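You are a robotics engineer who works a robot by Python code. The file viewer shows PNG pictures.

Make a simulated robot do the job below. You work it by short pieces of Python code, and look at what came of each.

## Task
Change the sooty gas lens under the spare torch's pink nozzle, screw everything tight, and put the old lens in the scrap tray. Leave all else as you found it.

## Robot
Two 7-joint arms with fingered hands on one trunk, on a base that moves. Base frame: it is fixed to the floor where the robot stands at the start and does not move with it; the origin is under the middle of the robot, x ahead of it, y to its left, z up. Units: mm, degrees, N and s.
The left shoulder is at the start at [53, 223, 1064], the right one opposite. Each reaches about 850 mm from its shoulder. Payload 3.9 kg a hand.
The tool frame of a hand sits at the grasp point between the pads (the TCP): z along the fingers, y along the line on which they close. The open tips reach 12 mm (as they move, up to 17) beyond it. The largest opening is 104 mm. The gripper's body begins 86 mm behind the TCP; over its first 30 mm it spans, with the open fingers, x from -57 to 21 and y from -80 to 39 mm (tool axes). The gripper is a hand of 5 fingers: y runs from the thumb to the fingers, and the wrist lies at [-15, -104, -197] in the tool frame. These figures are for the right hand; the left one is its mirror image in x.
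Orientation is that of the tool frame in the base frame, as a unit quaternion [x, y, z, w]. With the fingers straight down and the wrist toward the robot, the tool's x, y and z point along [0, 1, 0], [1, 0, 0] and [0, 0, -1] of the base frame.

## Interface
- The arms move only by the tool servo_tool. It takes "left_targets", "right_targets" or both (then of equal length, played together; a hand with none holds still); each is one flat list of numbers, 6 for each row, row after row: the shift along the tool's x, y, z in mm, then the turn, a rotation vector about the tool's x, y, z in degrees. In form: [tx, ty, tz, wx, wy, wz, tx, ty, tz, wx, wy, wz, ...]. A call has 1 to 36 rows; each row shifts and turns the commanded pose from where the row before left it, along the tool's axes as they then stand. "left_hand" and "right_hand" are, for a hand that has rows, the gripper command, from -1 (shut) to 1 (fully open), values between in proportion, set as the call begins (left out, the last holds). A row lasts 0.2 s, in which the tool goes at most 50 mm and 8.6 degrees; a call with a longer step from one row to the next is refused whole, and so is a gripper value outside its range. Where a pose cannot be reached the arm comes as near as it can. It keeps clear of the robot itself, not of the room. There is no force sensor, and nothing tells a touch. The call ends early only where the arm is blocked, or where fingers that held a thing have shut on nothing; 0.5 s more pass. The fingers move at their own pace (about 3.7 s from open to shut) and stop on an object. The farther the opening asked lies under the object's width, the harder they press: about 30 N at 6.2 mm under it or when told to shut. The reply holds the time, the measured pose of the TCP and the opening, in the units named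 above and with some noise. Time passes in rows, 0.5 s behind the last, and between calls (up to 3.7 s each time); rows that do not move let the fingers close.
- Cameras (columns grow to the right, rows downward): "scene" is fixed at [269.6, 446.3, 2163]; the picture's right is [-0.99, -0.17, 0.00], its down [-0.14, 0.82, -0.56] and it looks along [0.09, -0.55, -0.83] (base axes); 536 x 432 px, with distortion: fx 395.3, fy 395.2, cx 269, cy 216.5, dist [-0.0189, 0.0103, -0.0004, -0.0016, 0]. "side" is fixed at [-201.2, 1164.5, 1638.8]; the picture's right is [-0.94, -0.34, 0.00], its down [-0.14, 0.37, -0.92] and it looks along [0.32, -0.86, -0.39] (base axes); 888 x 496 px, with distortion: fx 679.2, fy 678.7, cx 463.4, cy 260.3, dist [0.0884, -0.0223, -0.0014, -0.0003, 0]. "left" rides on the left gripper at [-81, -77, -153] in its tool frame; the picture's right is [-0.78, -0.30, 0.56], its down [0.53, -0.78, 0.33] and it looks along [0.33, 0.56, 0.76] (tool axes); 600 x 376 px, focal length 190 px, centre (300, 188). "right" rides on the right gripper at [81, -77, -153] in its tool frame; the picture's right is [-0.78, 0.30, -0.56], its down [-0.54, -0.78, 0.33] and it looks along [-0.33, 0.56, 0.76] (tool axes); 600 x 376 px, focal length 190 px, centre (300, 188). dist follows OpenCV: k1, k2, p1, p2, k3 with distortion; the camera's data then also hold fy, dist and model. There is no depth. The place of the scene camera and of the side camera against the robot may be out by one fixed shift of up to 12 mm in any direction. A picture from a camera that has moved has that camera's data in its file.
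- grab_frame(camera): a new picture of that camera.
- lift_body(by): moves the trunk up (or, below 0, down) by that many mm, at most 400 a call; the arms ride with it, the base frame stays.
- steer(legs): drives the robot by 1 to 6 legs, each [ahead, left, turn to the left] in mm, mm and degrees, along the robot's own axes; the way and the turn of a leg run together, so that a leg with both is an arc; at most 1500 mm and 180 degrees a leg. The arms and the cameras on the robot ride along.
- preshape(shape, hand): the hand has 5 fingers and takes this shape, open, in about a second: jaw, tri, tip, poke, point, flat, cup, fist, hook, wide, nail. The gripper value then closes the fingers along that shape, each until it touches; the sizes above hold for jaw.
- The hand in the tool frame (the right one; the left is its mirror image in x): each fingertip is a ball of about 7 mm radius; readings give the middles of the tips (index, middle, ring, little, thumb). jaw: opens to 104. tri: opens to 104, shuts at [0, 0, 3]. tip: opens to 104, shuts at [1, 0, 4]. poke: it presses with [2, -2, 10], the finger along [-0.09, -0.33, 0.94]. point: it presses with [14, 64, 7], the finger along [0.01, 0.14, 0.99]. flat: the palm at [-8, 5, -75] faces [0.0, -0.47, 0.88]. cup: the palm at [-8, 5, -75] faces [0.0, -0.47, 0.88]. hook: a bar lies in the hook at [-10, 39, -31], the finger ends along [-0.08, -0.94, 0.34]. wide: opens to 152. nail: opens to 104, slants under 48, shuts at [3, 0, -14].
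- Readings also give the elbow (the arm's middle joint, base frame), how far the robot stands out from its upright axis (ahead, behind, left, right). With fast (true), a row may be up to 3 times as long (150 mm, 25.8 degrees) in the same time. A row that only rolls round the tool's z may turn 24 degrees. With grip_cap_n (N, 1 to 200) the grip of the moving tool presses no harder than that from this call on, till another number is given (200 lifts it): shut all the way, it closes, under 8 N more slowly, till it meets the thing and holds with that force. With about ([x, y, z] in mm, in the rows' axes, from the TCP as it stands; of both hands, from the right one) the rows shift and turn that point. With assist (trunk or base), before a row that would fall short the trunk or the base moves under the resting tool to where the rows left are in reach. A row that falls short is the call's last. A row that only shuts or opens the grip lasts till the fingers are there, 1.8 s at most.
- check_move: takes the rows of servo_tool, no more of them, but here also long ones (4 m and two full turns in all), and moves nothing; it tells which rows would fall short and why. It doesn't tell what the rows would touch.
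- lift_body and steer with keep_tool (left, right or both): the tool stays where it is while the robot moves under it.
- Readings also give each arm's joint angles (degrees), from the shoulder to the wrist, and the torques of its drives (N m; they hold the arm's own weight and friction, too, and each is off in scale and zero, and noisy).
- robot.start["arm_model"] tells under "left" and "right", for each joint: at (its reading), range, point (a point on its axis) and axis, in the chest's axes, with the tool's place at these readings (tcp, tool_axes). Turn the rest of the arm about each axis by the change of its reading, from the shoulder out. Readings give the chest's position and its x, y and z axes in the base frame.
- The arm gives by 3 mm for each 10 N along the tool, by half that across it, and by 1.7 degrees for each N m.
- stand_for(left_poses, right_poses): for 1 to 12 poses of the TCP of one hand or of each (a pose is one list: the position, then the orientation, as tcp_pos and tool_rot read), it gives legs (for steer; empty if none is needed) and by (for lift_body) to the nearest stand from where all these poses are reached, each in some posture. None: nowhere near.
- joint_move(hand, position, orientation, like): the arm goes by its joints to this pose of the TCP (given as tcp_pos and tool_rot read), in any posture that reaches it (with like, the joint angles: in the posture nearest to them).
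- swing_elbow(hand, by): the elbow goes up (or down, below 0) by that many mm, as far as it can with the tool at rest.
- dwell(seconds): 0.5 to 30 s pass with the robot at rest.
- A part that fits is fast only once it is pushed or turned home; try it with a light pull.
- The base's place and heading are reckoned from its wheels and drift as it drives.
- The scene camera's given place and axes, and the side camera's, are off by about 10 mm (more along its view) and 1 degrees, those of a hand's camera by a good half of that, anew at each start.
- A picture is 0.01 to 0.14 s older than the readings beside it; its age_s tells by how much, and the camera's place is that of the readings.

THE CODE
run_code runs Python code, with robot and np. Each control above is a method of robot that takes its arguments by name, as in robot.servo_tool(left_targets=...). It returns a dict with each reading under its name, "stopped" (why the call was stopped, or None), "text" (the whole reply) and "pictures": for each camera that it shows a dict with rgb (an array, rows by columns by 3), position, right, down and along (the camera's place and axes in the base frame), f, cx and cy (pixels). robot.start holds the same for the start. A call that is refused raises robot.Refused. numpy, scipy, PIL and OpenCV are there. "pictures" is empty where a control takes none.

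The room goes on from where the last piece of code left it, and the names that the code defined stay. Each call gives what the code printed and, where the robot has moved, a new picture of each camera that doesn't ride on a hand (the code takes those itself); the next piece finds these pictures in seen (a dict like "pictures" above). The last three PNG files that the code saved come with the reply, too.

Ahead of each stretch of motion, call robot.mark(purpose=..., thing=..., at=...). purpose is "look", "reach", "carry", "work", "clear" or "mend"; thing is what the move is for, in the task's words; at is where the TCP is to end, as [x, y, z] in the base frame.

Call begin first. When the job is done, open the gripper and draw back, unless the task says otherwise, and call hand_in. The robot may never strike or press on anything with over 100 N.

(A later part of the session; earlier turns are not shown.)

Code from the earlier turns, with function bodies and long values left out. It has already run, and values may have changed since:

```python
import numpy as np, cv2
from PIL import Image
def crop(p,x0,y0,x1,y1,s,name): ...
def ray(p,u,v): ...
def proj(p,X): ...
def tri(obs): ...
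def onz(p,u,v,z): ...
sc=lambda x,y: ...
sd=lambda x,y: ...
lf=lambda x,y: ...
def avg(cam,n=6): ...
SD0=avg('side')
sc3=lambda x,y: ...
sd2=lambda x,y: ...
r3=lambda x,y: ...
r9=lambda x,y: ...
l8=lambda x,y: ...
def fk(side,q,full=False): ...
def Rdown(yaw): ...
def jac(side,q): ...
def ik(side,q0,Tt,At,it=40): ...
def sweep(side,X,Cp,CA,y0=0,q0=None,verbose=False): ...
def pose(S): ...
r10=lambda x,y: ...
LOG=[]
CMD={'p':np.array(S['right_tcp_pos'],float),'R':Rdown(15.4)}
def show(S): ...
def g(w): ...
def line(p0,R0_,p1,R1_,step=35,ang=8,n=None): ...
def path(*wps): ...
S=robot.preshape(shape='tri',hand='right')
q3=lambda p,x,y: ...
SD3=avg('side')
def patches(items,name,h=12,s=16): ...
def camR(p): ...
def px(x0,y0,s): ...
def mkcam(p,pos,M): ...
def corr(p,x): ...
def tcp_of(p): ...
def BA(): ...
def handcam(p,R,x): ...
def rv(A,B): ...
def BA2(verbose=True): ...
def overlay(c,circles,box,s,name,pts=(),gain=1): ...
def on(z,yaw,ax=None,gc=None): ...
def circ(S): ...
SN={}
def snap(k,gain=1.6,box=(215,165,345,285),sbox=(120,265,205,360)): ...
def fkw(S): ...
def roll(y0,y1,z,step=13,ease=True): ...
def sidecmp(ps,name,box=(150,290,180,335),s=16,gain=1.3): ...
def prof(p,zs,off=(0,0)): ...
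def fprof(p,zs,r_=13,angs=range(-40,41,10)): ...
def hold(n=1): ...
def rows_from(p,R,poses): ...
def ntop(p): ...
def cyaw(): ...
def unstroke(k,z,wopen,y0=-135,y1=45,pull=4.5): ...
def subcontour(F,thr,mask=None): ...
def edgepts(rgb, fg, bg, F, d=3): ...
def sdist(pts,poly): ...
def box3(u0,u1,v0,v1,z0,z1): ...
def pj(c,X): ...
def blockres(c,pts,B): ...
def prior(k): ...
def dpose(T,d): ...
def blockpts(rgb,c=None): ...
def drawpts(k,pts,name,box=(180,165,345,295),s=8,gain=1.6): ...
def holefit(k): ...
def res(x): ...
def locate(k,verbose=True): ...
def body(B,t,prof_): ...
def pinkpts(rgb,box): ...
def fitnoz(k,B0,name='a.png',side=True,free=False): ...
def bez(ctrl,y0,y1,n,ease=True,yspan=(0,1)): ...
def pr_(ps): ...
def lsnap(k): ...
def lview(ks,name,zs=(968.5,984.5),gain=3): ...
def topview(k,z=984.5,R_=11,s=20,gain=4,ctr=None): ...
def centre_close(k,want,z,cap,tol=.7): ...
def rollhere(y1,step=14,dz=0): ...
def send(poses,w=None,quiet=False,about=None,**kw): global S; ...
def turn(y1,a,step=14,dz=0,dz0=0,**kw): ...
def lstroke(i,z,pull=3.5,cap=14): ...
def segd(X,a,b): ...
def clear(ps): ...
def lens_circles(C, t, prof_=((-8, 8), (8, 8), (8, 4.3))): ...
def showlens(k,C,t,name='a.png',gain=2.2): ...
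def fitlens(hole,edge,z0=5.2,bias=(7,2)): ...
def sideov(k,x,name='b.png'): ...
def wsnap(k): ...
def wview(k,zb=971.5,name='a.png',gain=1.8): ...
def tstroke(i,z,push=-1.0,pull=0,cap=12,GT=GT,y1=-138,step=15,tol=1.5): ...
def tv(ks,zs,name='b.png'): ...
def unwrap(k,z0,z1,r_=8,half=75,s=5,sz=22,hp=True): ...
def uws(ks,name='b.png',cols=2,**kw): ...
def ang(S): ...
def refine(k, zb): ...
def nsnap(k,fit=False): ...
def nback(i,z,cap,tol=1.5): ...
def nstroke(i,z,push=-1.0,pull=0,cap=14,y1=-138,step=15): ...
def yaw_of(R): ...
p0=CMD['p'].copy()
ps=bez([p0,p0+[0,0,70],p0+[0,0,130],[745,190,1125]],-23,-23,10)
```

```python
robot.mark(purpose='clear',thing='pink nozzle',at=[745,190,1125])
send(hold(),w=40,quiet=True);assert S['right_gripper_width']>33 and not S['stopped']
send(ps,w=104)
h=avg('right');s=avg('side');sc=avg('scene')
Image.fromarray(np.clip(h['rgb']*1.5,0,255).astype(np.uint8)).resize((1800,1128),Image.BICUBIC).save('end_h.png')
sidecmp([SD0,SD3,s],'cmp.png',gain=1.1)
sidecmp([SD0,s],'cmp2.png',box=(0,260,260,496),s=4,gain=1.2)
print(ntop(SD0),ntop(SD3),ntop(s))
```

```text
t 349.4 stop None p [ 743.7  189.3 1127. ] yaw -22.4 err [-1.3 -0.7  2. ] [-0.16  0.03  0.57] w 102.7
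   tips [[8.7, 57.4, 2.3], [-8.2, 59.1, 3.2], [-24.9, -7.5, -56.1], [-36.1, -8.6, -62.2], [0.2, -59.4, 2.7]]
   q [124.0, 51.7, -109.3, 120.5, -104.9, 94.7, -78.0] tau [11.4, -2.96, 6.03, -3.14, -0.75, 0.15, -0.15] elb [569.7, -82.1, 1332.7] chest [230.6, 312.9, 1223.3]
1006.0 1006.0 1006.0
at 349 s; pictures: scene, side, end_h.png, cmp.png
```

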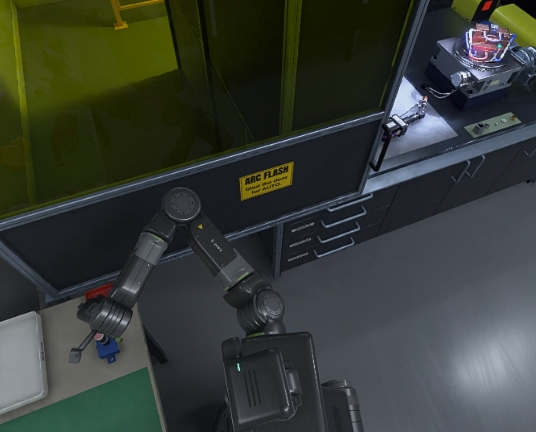

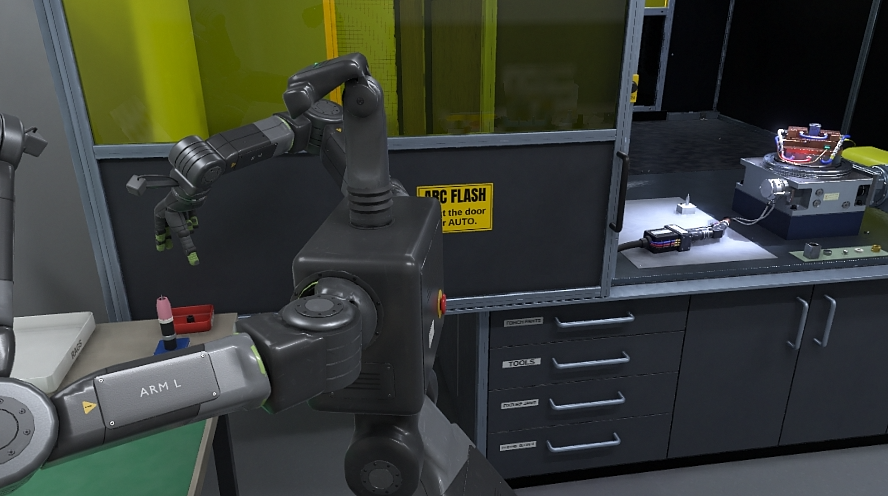

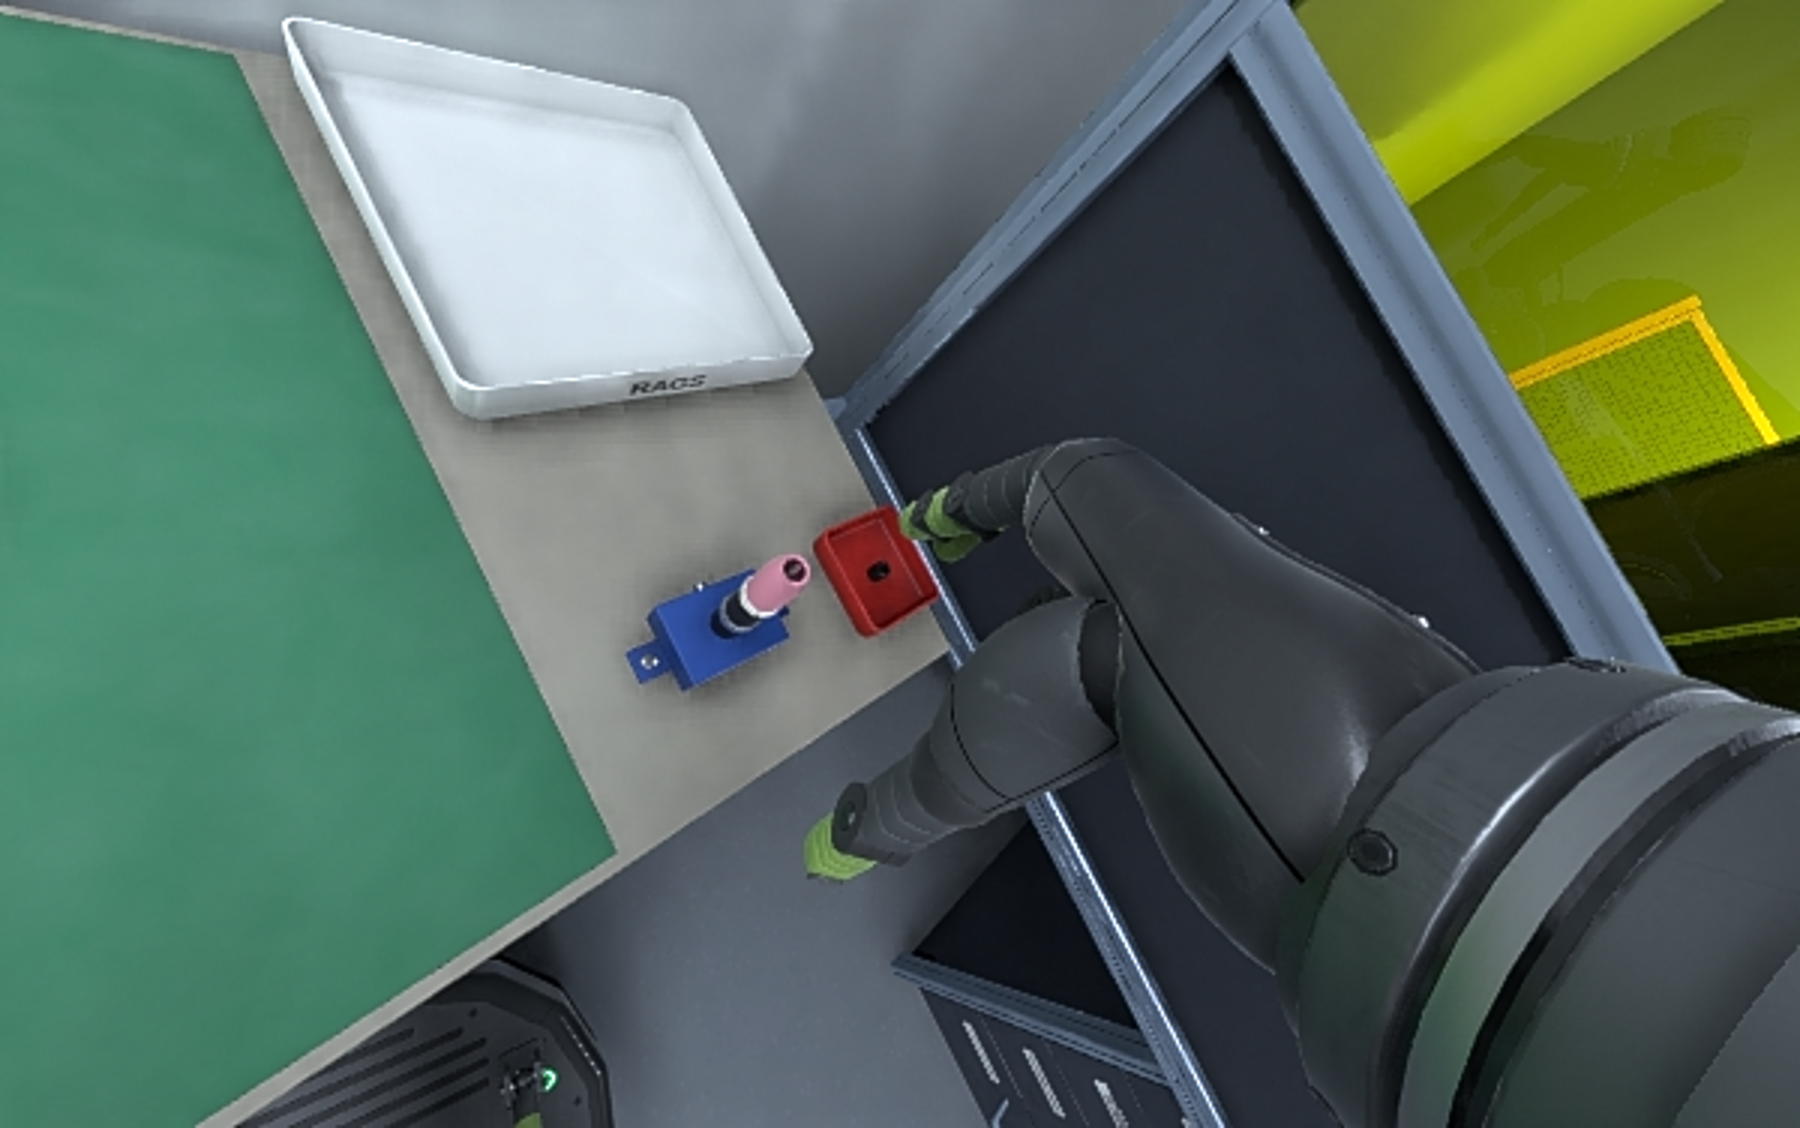

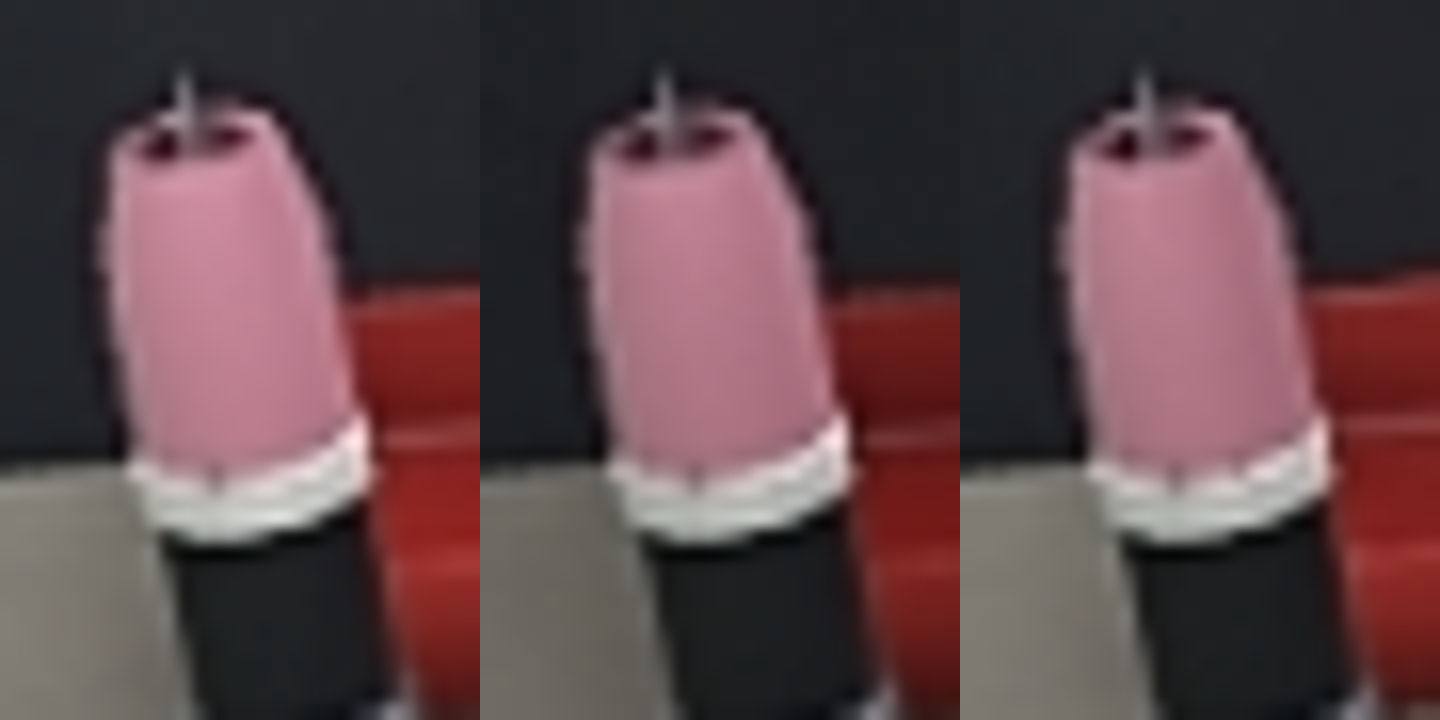

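```python
np.set_printoptions(linewidth=220)
def nrm(p):
    a=p['rgb'].astype(float);return a/ a[304:315,162:168].mean((0,1))*SD0['rgb'][304:315,162:168].mean((0,1))
for nm,p in (('SD0',SD0),('SD3',SD3),('end',s),('b7',SN['n_b7']['s']),('b6',SN['n_b6']['s'])):
    a=nrm(p)
    print(nm,'top');print((a[294:302,155:171,0]-(0 if nm=='SD0' else nrm(SD0)[294:302,155:171,0])).round().astype(int))
    print(nm,'base');print((a[315:323,157:174,1]-(0 if nm=='SD0' else nrm(SD0)[315:323,157:174,1])).round().astype(int))
a=np.hstack([SD0['rgb'][260:496,0:260],s['rgb'][260:496,0:260]])
Image.fromarray(np.clip(a*1.2,0,255).astype(np.uint8)).resize((1560,708),Image.BICUBIC).save('cmp2.png')
a=np.hstack([robot.start['pictures']['scene']['rgb'],sc['rgb']])
Image.fromarray(np.clip(a*1.2,0,255).astype(np.uint8)).resize((1608,648),Image.BICUBIC).save('cmp3.png')
```

```text
SD0 top
[[ 34  35  36  35  35  33  54  33  35  36  37  37  36  36  36  36]
 [ 34  35  35  35  34  30  96  31  34  36  35  36  37  37  35  35]
 [ 34  34  36  35  33  30 111  63  68  80  51  36  34  37  36  36]
 [ 34  35  36  42  74 144 138  88 107 139 174 164  44  35  36  35]
 [ 35  36  76 122  93  55 110  89  70  64 116 177 130  34  36  36]
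 [ 33  52 131 122  71  52 109 109 107 128 166 178 173  62  34  36]
 [ 32  61 159 160 142 146 169 173 178 184 183 176 179 128  34  35]
 [ 32  59 156 171 179 188 191 190 189 187 180 176 177 163  76  33]]
SD0 base
[[ 44 100 111 109 111 113 115 115 115 114 112 110 109 108 113  76  18]
 [ 22  87 112 108 111 113 113 114 115 114 112 110 108 104 109 156  28]
 [ 15  74 109 108 110 111 113 114 114 114 111 107 104 103 182 197  49]
 [ 20 108 120 102 107 108 109 114 112 110 113 119 147 187 178 180  41]
 [107 169 165 134 132 121  98 123 135 146 170 187 201 181 171 182  84]
 [108 126 163 178 176 160 128 162 178 192 189 171 172 175 182 145  55]
 [104 114 155 159 167 167 169 178 178 178 178 181 186 168 100  32  41]
 [107 103 140 168 176 176 176 185 190 195 198 176 123  41  10  12  44]]
SD3 top
[[ -5  -4  -5  -4  -4  -5  -3  -4  -4  -3  -4  -4  -4  -4  -4  -5]
 [ -4  -4  -4  -3  -4  -3  -2  -4  -4  -3  -2  -4  -3  -4  -3  -3]
 [ -4  -3  -3  -4  -4  -4   0   0  -6  -9  -6  -4  -3  -4  -4  -5]
 [ -4  -5  -4  -5  -7 -17  -5   3  -9 -18 -22 -22  -5  -5  -5  -4]
 [ -5  -5  -9 -10  -5   3  -2   2  -2  -5 -17 -20  -6  -4  -5  -4]
 [ -3  -6 -13 -11  -1   2  -5  -7 -12 -13 -11  -5   1  -2  -4  -5]
 [ -4  -3  -3  -6  -7  -7 -12  -9 -10  -5   2   3   3  -1  -3  -4]
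 [ -4  -2   1   0   1   0   0   1   2   2   3   2   3   1  -4  -4]]
SD3 base
[[ -3   1   3   2   2   1   0   0   0  -1   0   0   0   1   3   1  -5]
 [ -1   1   2   2   1   0   1  -1  -1   0   0   0  -1   1   1  14  -8]
 [ -1   1   2   1   1   1   1   1  -1  -1  -1  -1  -1  -1  12  15 -12]
 [ -1   1   2   0   2   2   0  -1  -1  -1   1   2   6  11   4   6  -9]
 [-12  -4   2   0   2   1   2   2   3   4  10   9   9   2   1   6  -2]
 [-13  -9   3   1   3   2   4   4   6   5   4  -1   0   0   2   4  -7]
 [-10 -10   3   3   3   4   3   1   1   0   0  -1  -1   0   1   4  -7]
 [-12 -11  -2   5   5   5   2   3   2   0  -1  -1  -2   0   1   2  -3]]
end top
[[  0   0   0   1   1   1   1   1   0   1   1   0   0   0   0   1]
 [  0   0   0   2   2   1   2   0   0   1   2   0   0   0   1   1]
 [  0   1   0   1   1   0   4   5   2   4   1   0  -1   0   0   0]
 [  1   0   0  -1  38  -2  -1   9   2   5   8   9   1   0   0   1]
 [ -1   1  -8 -12  19  -4   0   8  -1   1   5   9  -3   1   0   0]
 [  0   0   1   2   6  -7  -1   6  -1   0   1  -2 -12   0   1   0]
 [  1   3  12  13  26   3   2  -1  -4  -4  -6  -6 -13 -12   1   0]
 [  1   2   8   6  10   6   4  -4  -6  -6  -5  -7 -11  -7  -3   3]]
end base
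[[  0   3   5   4   4   3   3   2   3   0   0  -1  -2  -2  -1   2   8]
 [  0   3   3   4   3   3   3   2   1   1   1  -1  -1   2   1  -3  25]
 [  0  15   7   3   3   4   3   2   1   1   1  -1  -1   0 -28   2 -11]
 [  0   7   5   1   1   4   1   0   1   1 -10   3   7   6   3   8   1]
 [  7  12  12  11   8   8   3   3   5   6 -32  12  11   5   3   8   1]
 [  7   3   6  19  11  10   4   3   9   9   6   1   1   3   4   6   0]
 [  7   5   3   5   5   8   4   2   4   2   1   0   1   2   2   3   1]
 [  7   8   5   7   8   8   4   3   3   3   1  -1  -2   1   1   3   1]]
b7 top
[[ -3  -4  -5  -3  -3  -3  -7  -2  -3  -2  -2  -3  -2  -3  -1  -2]
 [ -4  -4  -3  -2  -3  -1 -12  -2  -1  -2  -1  -3  -2  -3  -1  -2]
 [ -3  -2  -2  -2  -2  -1 -11   4  -9 -18  12   3  -1  -2  -1  -3]
 [ -3  -2  -3  -5 -11 -23 -20   3 -22 -40 -47 -45  -3  -1   0   0]
 [ -4  -3 -18 -30  -4  -1 -11   5  -5  -6 -26 -43 -22  -1  -2  -2]
 [ -1  -9 -30 -20  -8   6 -11   1 -14 -13 -22 -25 -21  -5  -1  -1]
 [  0 -11 -38 -28 -21 -22 -22   2 -15 -12 -14 -18 -24 -19   0  -1]
 [ -1  -9 -35 -29 -18 -13 -14  -4  -8  -7 -10 -16 -22 -26  -2   0]]
b7 base
[[ -6 -12  -8  -3  -3   0   1   3   3   1   1   0  -1  -1  -1  -3  11]
 [ -1  -8  -8  -2  -1  -1   3   2   1   2   1   0  -2   3   0 -31  29]
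 [  2   7  -2  -3  -2   1   2   2   3   2   0   0   2   2 -53 -20  -7]
 [  1 -25 -15   1   2   5   5   0   2   1   3   1   0 -15  -4  15   1]
 [  3 -31 -28  10  -1  -4  15  22  19   5   5   1  -1   4   5  11   2]
 [  2  -5  -8  14  -1  -5  22  31  25   9   4   1   4   5   5 -17   0]
 [  2  -1 -12  -1   4  10  10   2   4   4   2   1   4   4   4  -3   1]
 [  4   4 -10  -2   4   9  12   8   7   6   2   0   1   2   3   4   3]]
b6 top
[[ -3  -4  -4  -3  -3  -3  -8  -3  -4  -3  -3  -3  -2  -3  -1  -1]
 [ -4  -3  -3  -3  -3  -1 -15  -3  -3  -3  -2  -1  -3  -2  -1  -1]
 [ -2  -1  -3  -4  -1  36 -13  20   8   2  11  25   0  -2  -1  -1]
 [ -2  -3   1  45  92  -9 -34   7 -45 -68 -81 -33   0  -3  -1  -1]
 [ -5  12  60  24 -16   6 -15  17   7   5 -13 -29   4  -1  -2  -1]
 [ -3   4  22  21  35  37  -4   9   1  -5 -19 -14 -10   5  -1  -2]
 [  0 -10 -30  -5  21  10  -5  -3  -9  -7  -9 -13 -17  -5  -1  -1]
 [ -1  -7 -32 -26 -16 -14 -10  -3  -4  -8  -7 -13 -18 -17   8   0]]
b6 base
[[ -4 -10  -6  -2  -1   0   2   2   3   2   1   0  -1   0   2  -1  10]
 [  0  -5  -6   0  -1   1   2   2   2   1   1   1  -1   5   7 -27  28]
 [  4   9   0   1   1   3   2   3   3   2   2   4   4  -8 -59 -19  -6]
 [  3 -27 -16   4   3   4   4  -2   1  -3  -3  -3 -25 -30  -8  13   2]
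 [  4 -47 -49  -7   2  11  35  22  22 -24 -29 -12 -21   7   4   7   2]
 [  3  -3  -2   3   8  17  48  38  44   3   7   7   5   5   3 -18   0]
 [  3  -1  -9   5   6  11  11   3   5   2   3   3   2   3   4  -4   0]
 [  3   4 -12   1   6  10  14  10   7   5   1   4   1   2   3   3   2]]
at 349 s; pictures: cmp2.png, cmp3.png
```

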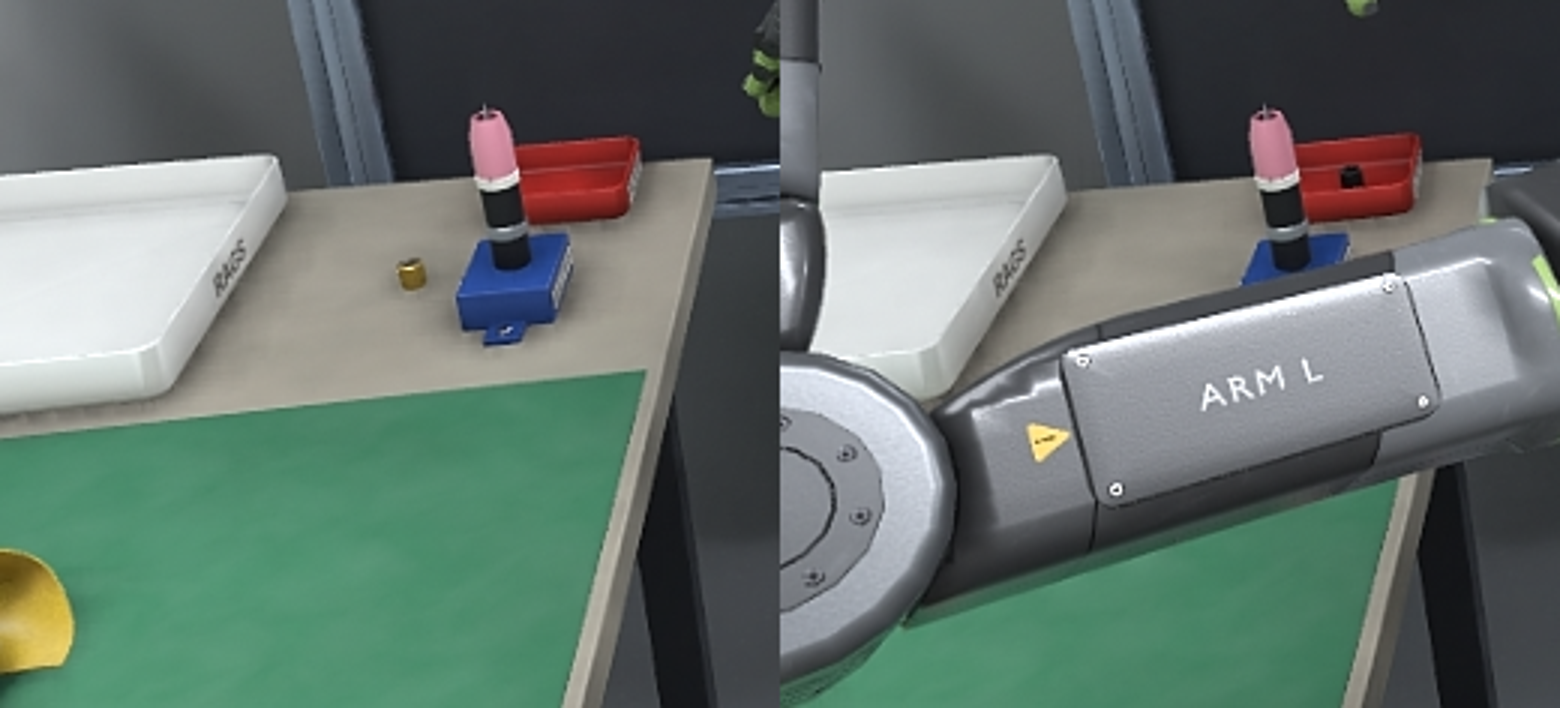

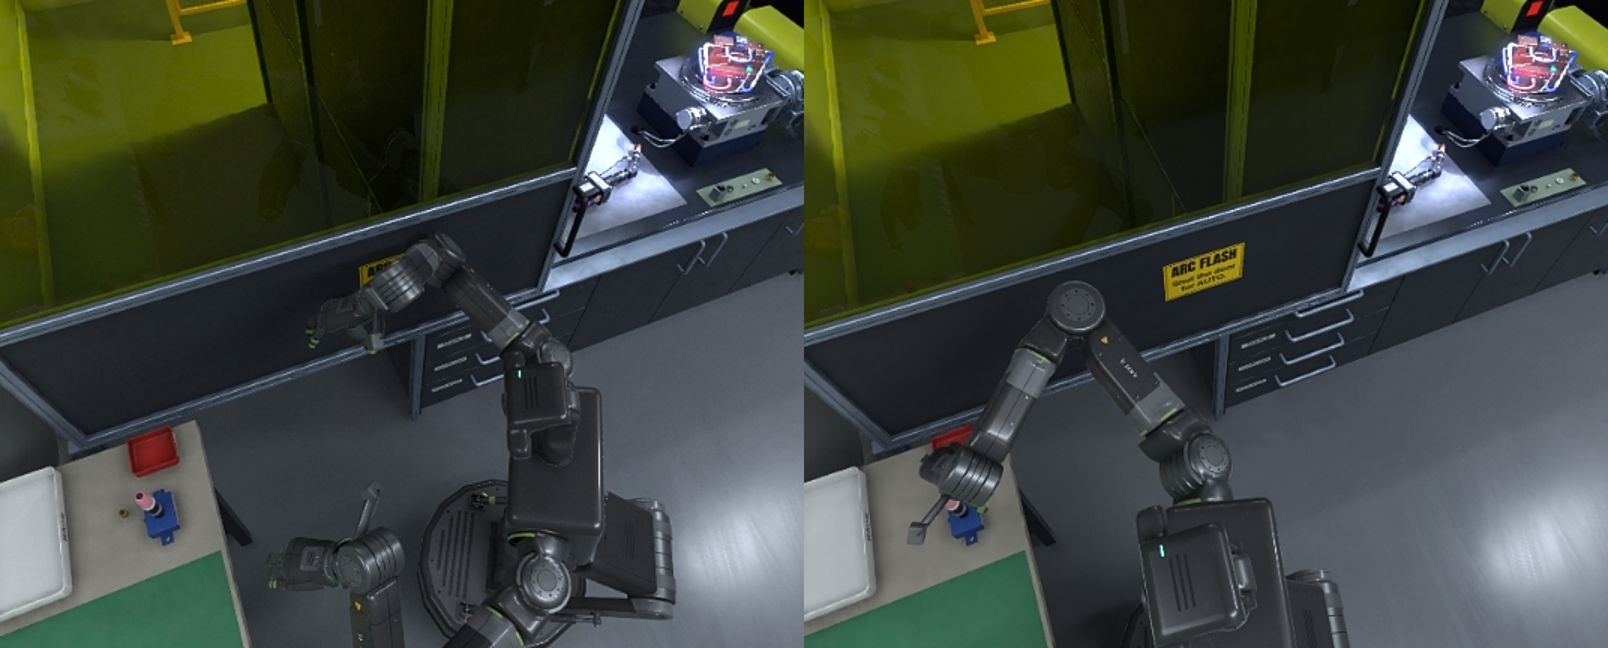

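```python
for nm,p in (('SD0',SD0),('b7',SN['n_b7']['s']),('g7',SN['n_g7']['s']),('s7a',SN['n_s7a']['s']),('s7b',SN['n_s7b']['s']),('end',s)):
    a=p['rgb'].astype(float)
    print(nm);print(np.hstack([a[296:302,156:168,0],np.zeros((6,1)),a[316:322,160:173,1]]).round().astype(int))
sidecmp([SD0,SN['n_b7']['s'],SN['n_g7']['s'],SN['n_s7a']['s'],SN['n_s7b']['s'],s],'cmp.png',box=(154,292,175,326),s=15,gain=1.2)
```

```text
SD0
[[ 34  36  35  33  30 111  63  68  80  51  36  34   0 108 111 113 113 114 115 114 112 110 108 104 109 156]
 [ 35  36  42  74 144 138  88 107 139 174 164  44   0 108 110 111 113 114 114 114 111 107 104 103 182 197]
 [ 36  76 122  93  55 110  89  70  64 116 177 130   0 102 107 108 109 114 112 110 113 119 147 187 178 180]
 [ 52 131 122  71  52 110 109 106 128 166 178 173   0 134 132 121  98 123 135 146 170 187 201 181 171 182]
 [ 61 159 160 142 146 169 173 178 184 183 176 179   0 178 176 160 128 162 178 192 189 171 172 175 182 145]
 [ 59 156 171 178 188 191 190 189 187 180 176 177   0 159 167 167 169 178 178 178 178 181 186 168 100  32]]
b7
[[ 29  30  29  28  26  90  60  52  56  56  35  29   0  94  97 100 103 104 104 103 101  97  95  95  96 112]
 [ 30  30  33  56 109 106  82  76  89 113 107  37   0  93  96 100 102 103 104 104  99  96  94  94 115 158]
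 [ 30  52  82  80  48  89  84  59  53  81 120  97   0  92  97 100 102 102 102  99 103 107 131 153 155 174]
 [ 39  91  92  56  52  89  99  83 103 129 137 137   0 128 117 104 100 129 137 134 155 167 178 164 156 172]
 [ 45 108 119 109 111 132 157 146 155 151 142 139   0 171 156 138 134 172 180 179 172 153 157 160 166 114]
 [ 45 109 128 144 157 158 166 163 161 153 144 139   0 141 152 157 159 160 162 162 160 162 169 153  92  26]]
g7
[[ 29  30  29  28  26  88  62  55  56  56  36  29   0  92  96  98 100 102 103 102 100  97  96  96 100 112]
 [ 29  30  34  69 110 100  85  80  90 115 109  35   0  86  96  97 100 102 104 102  99  96  94  94 118 158]
 [ 29  51  78  74  48  87  87  62  57  84 120  92   0  83  94  97 100 100 100  99 102 107 131 153 157 175]
 [ 40  88  86  58  58  89 101  86 103 128 130 125   0 122 115 102  98 128 135 136 155 168 178 165 159 172]
 [ 44  99 111 110 117 130 154 145 152 150 138 134   0 170 157 138 133 171 180 178 172 153 156 161 168 116]
 [ 43  93 115 133 150 154 162 161 160 151 140 135   0 139 151 156 159 160 162 163 160 161 169 152  93  26]]
s7a
[[ 54  39  29  29  28  81  38  47  42  36  33  32   0  98 102 103 104 104 102 100  94  85  76  74  65 106]
 [ 50  53  38  50  70  99  49  66  63  66  60  34   0  97 101 103 104 104 101 100  95  86  80  76 103 132]
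 [ 46  56  63  54  33  86  46  45  47  58  66  44   0  94  96  93  97 100 101 100  91  96 100 120 146 150]
 [ 48  71  60  43  32  81  63  63  71  75  70  49   0 124 133 126  98 108 123 134 118 142 156 153 152 158]
 [ 44 109 110 105  96 113 100 106 108  94  81  65   0 168 180 168 130 143 164 177 170 150 150 153 160 125]
 [ 45 130 153 162 168 165 125 118 111  93  81  74   0 146 152 147 151 159 162 161 157 158 163 146  88  31]]
s7b
[[ 26  33  38  42  50  81  54  64  43  30  26  25   0  97  99  98  97  94  90  85  84  68  62  54  69 133]
 [ 33  34  40  64  73  92  56  70  55  48  41  32   0  97  99  99  98  95  91  87  85  66  54  46 172 177]
 [ 50  47  65  55  35  81  54  51  46  39  38  41   0  94  99  92  93  94  94  90  81  78 113 168 149 146]
 [ 44  70  60  42  35  74  67  66  53  42  40  37   0 113 106  91  99 105 120 131 117 145 151 146 140 156]
 [ 47 108 110 104  89  96  98  88  60  42  41  41   0 152 140 122 133 142 162 178 171 150 146 148 155 124]
 [ 47 130 149 150 136 121 109  97  64  40  37  36   0 149 155 148 150 156 158 156 155 157 162 145  87  30]]
end
[[ 32  33  33  31  27 106  62  64  77  47  34  30   0 102 103 105 106 106 105 104 102  99  98  96 100 140]
 [ 33  32  37 102 130 125  89 100 132 166 158  42   0 100 103 105 106 106 105 105 102  97  94  94 140 181]
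 [ 34  63 100 103  47 101  89  64  60 111 170 116   0  94  99 102 101 104 103 101  93 112 141 176 164 172]
 [ 48 121 114  70  41  99 105  97 117 153 161 148   0 132 127 117  92 114 128 138 125 180 192 170 158 173]
 [ 58 156 159 154 136 156 158 160 165 162 156 152   0 179 171 154 120 151 169 184 177 156 157 162 169 138]
 [ 56 150 163 172 177 178 170 168 166 160 155 152   0 149 156 159 157 164 166 164 163 164 171 155  93  33]]
at 349 s; pictures: cmp.png
```

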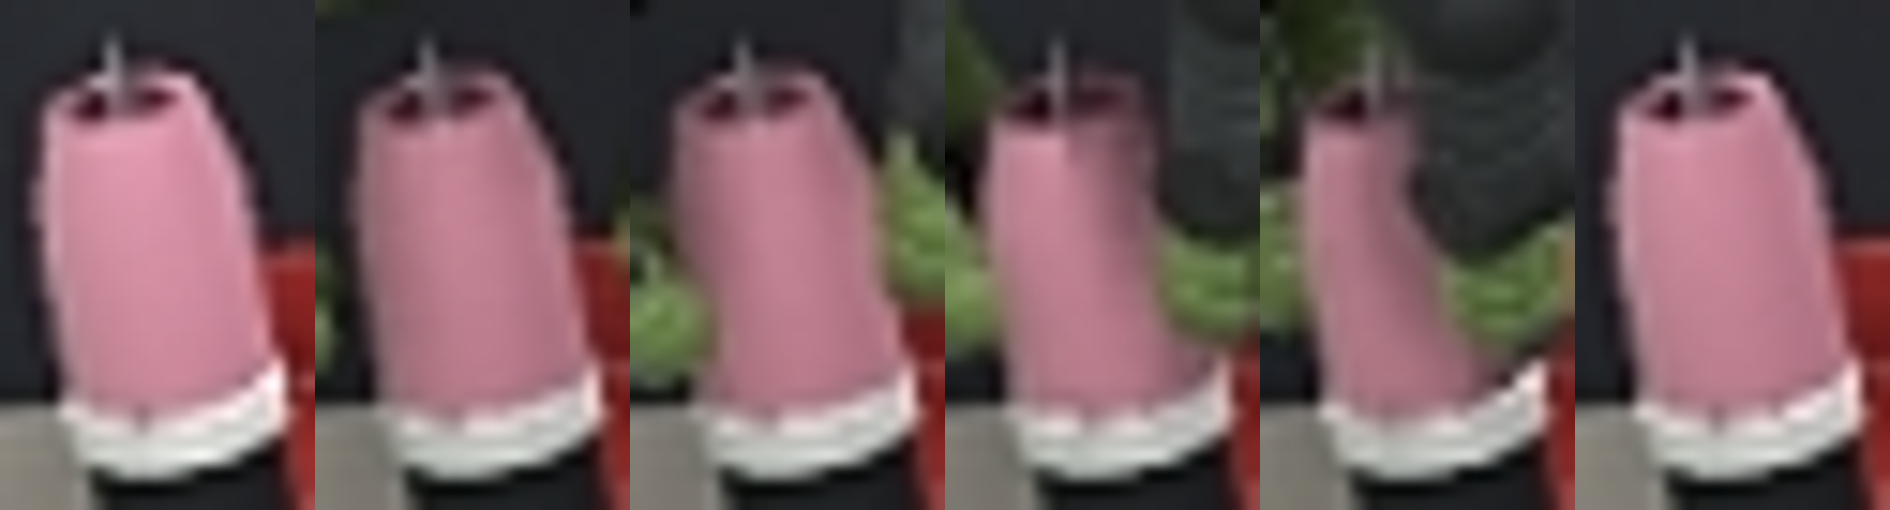

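Request:
hand_in()

```text
Handed in.
```

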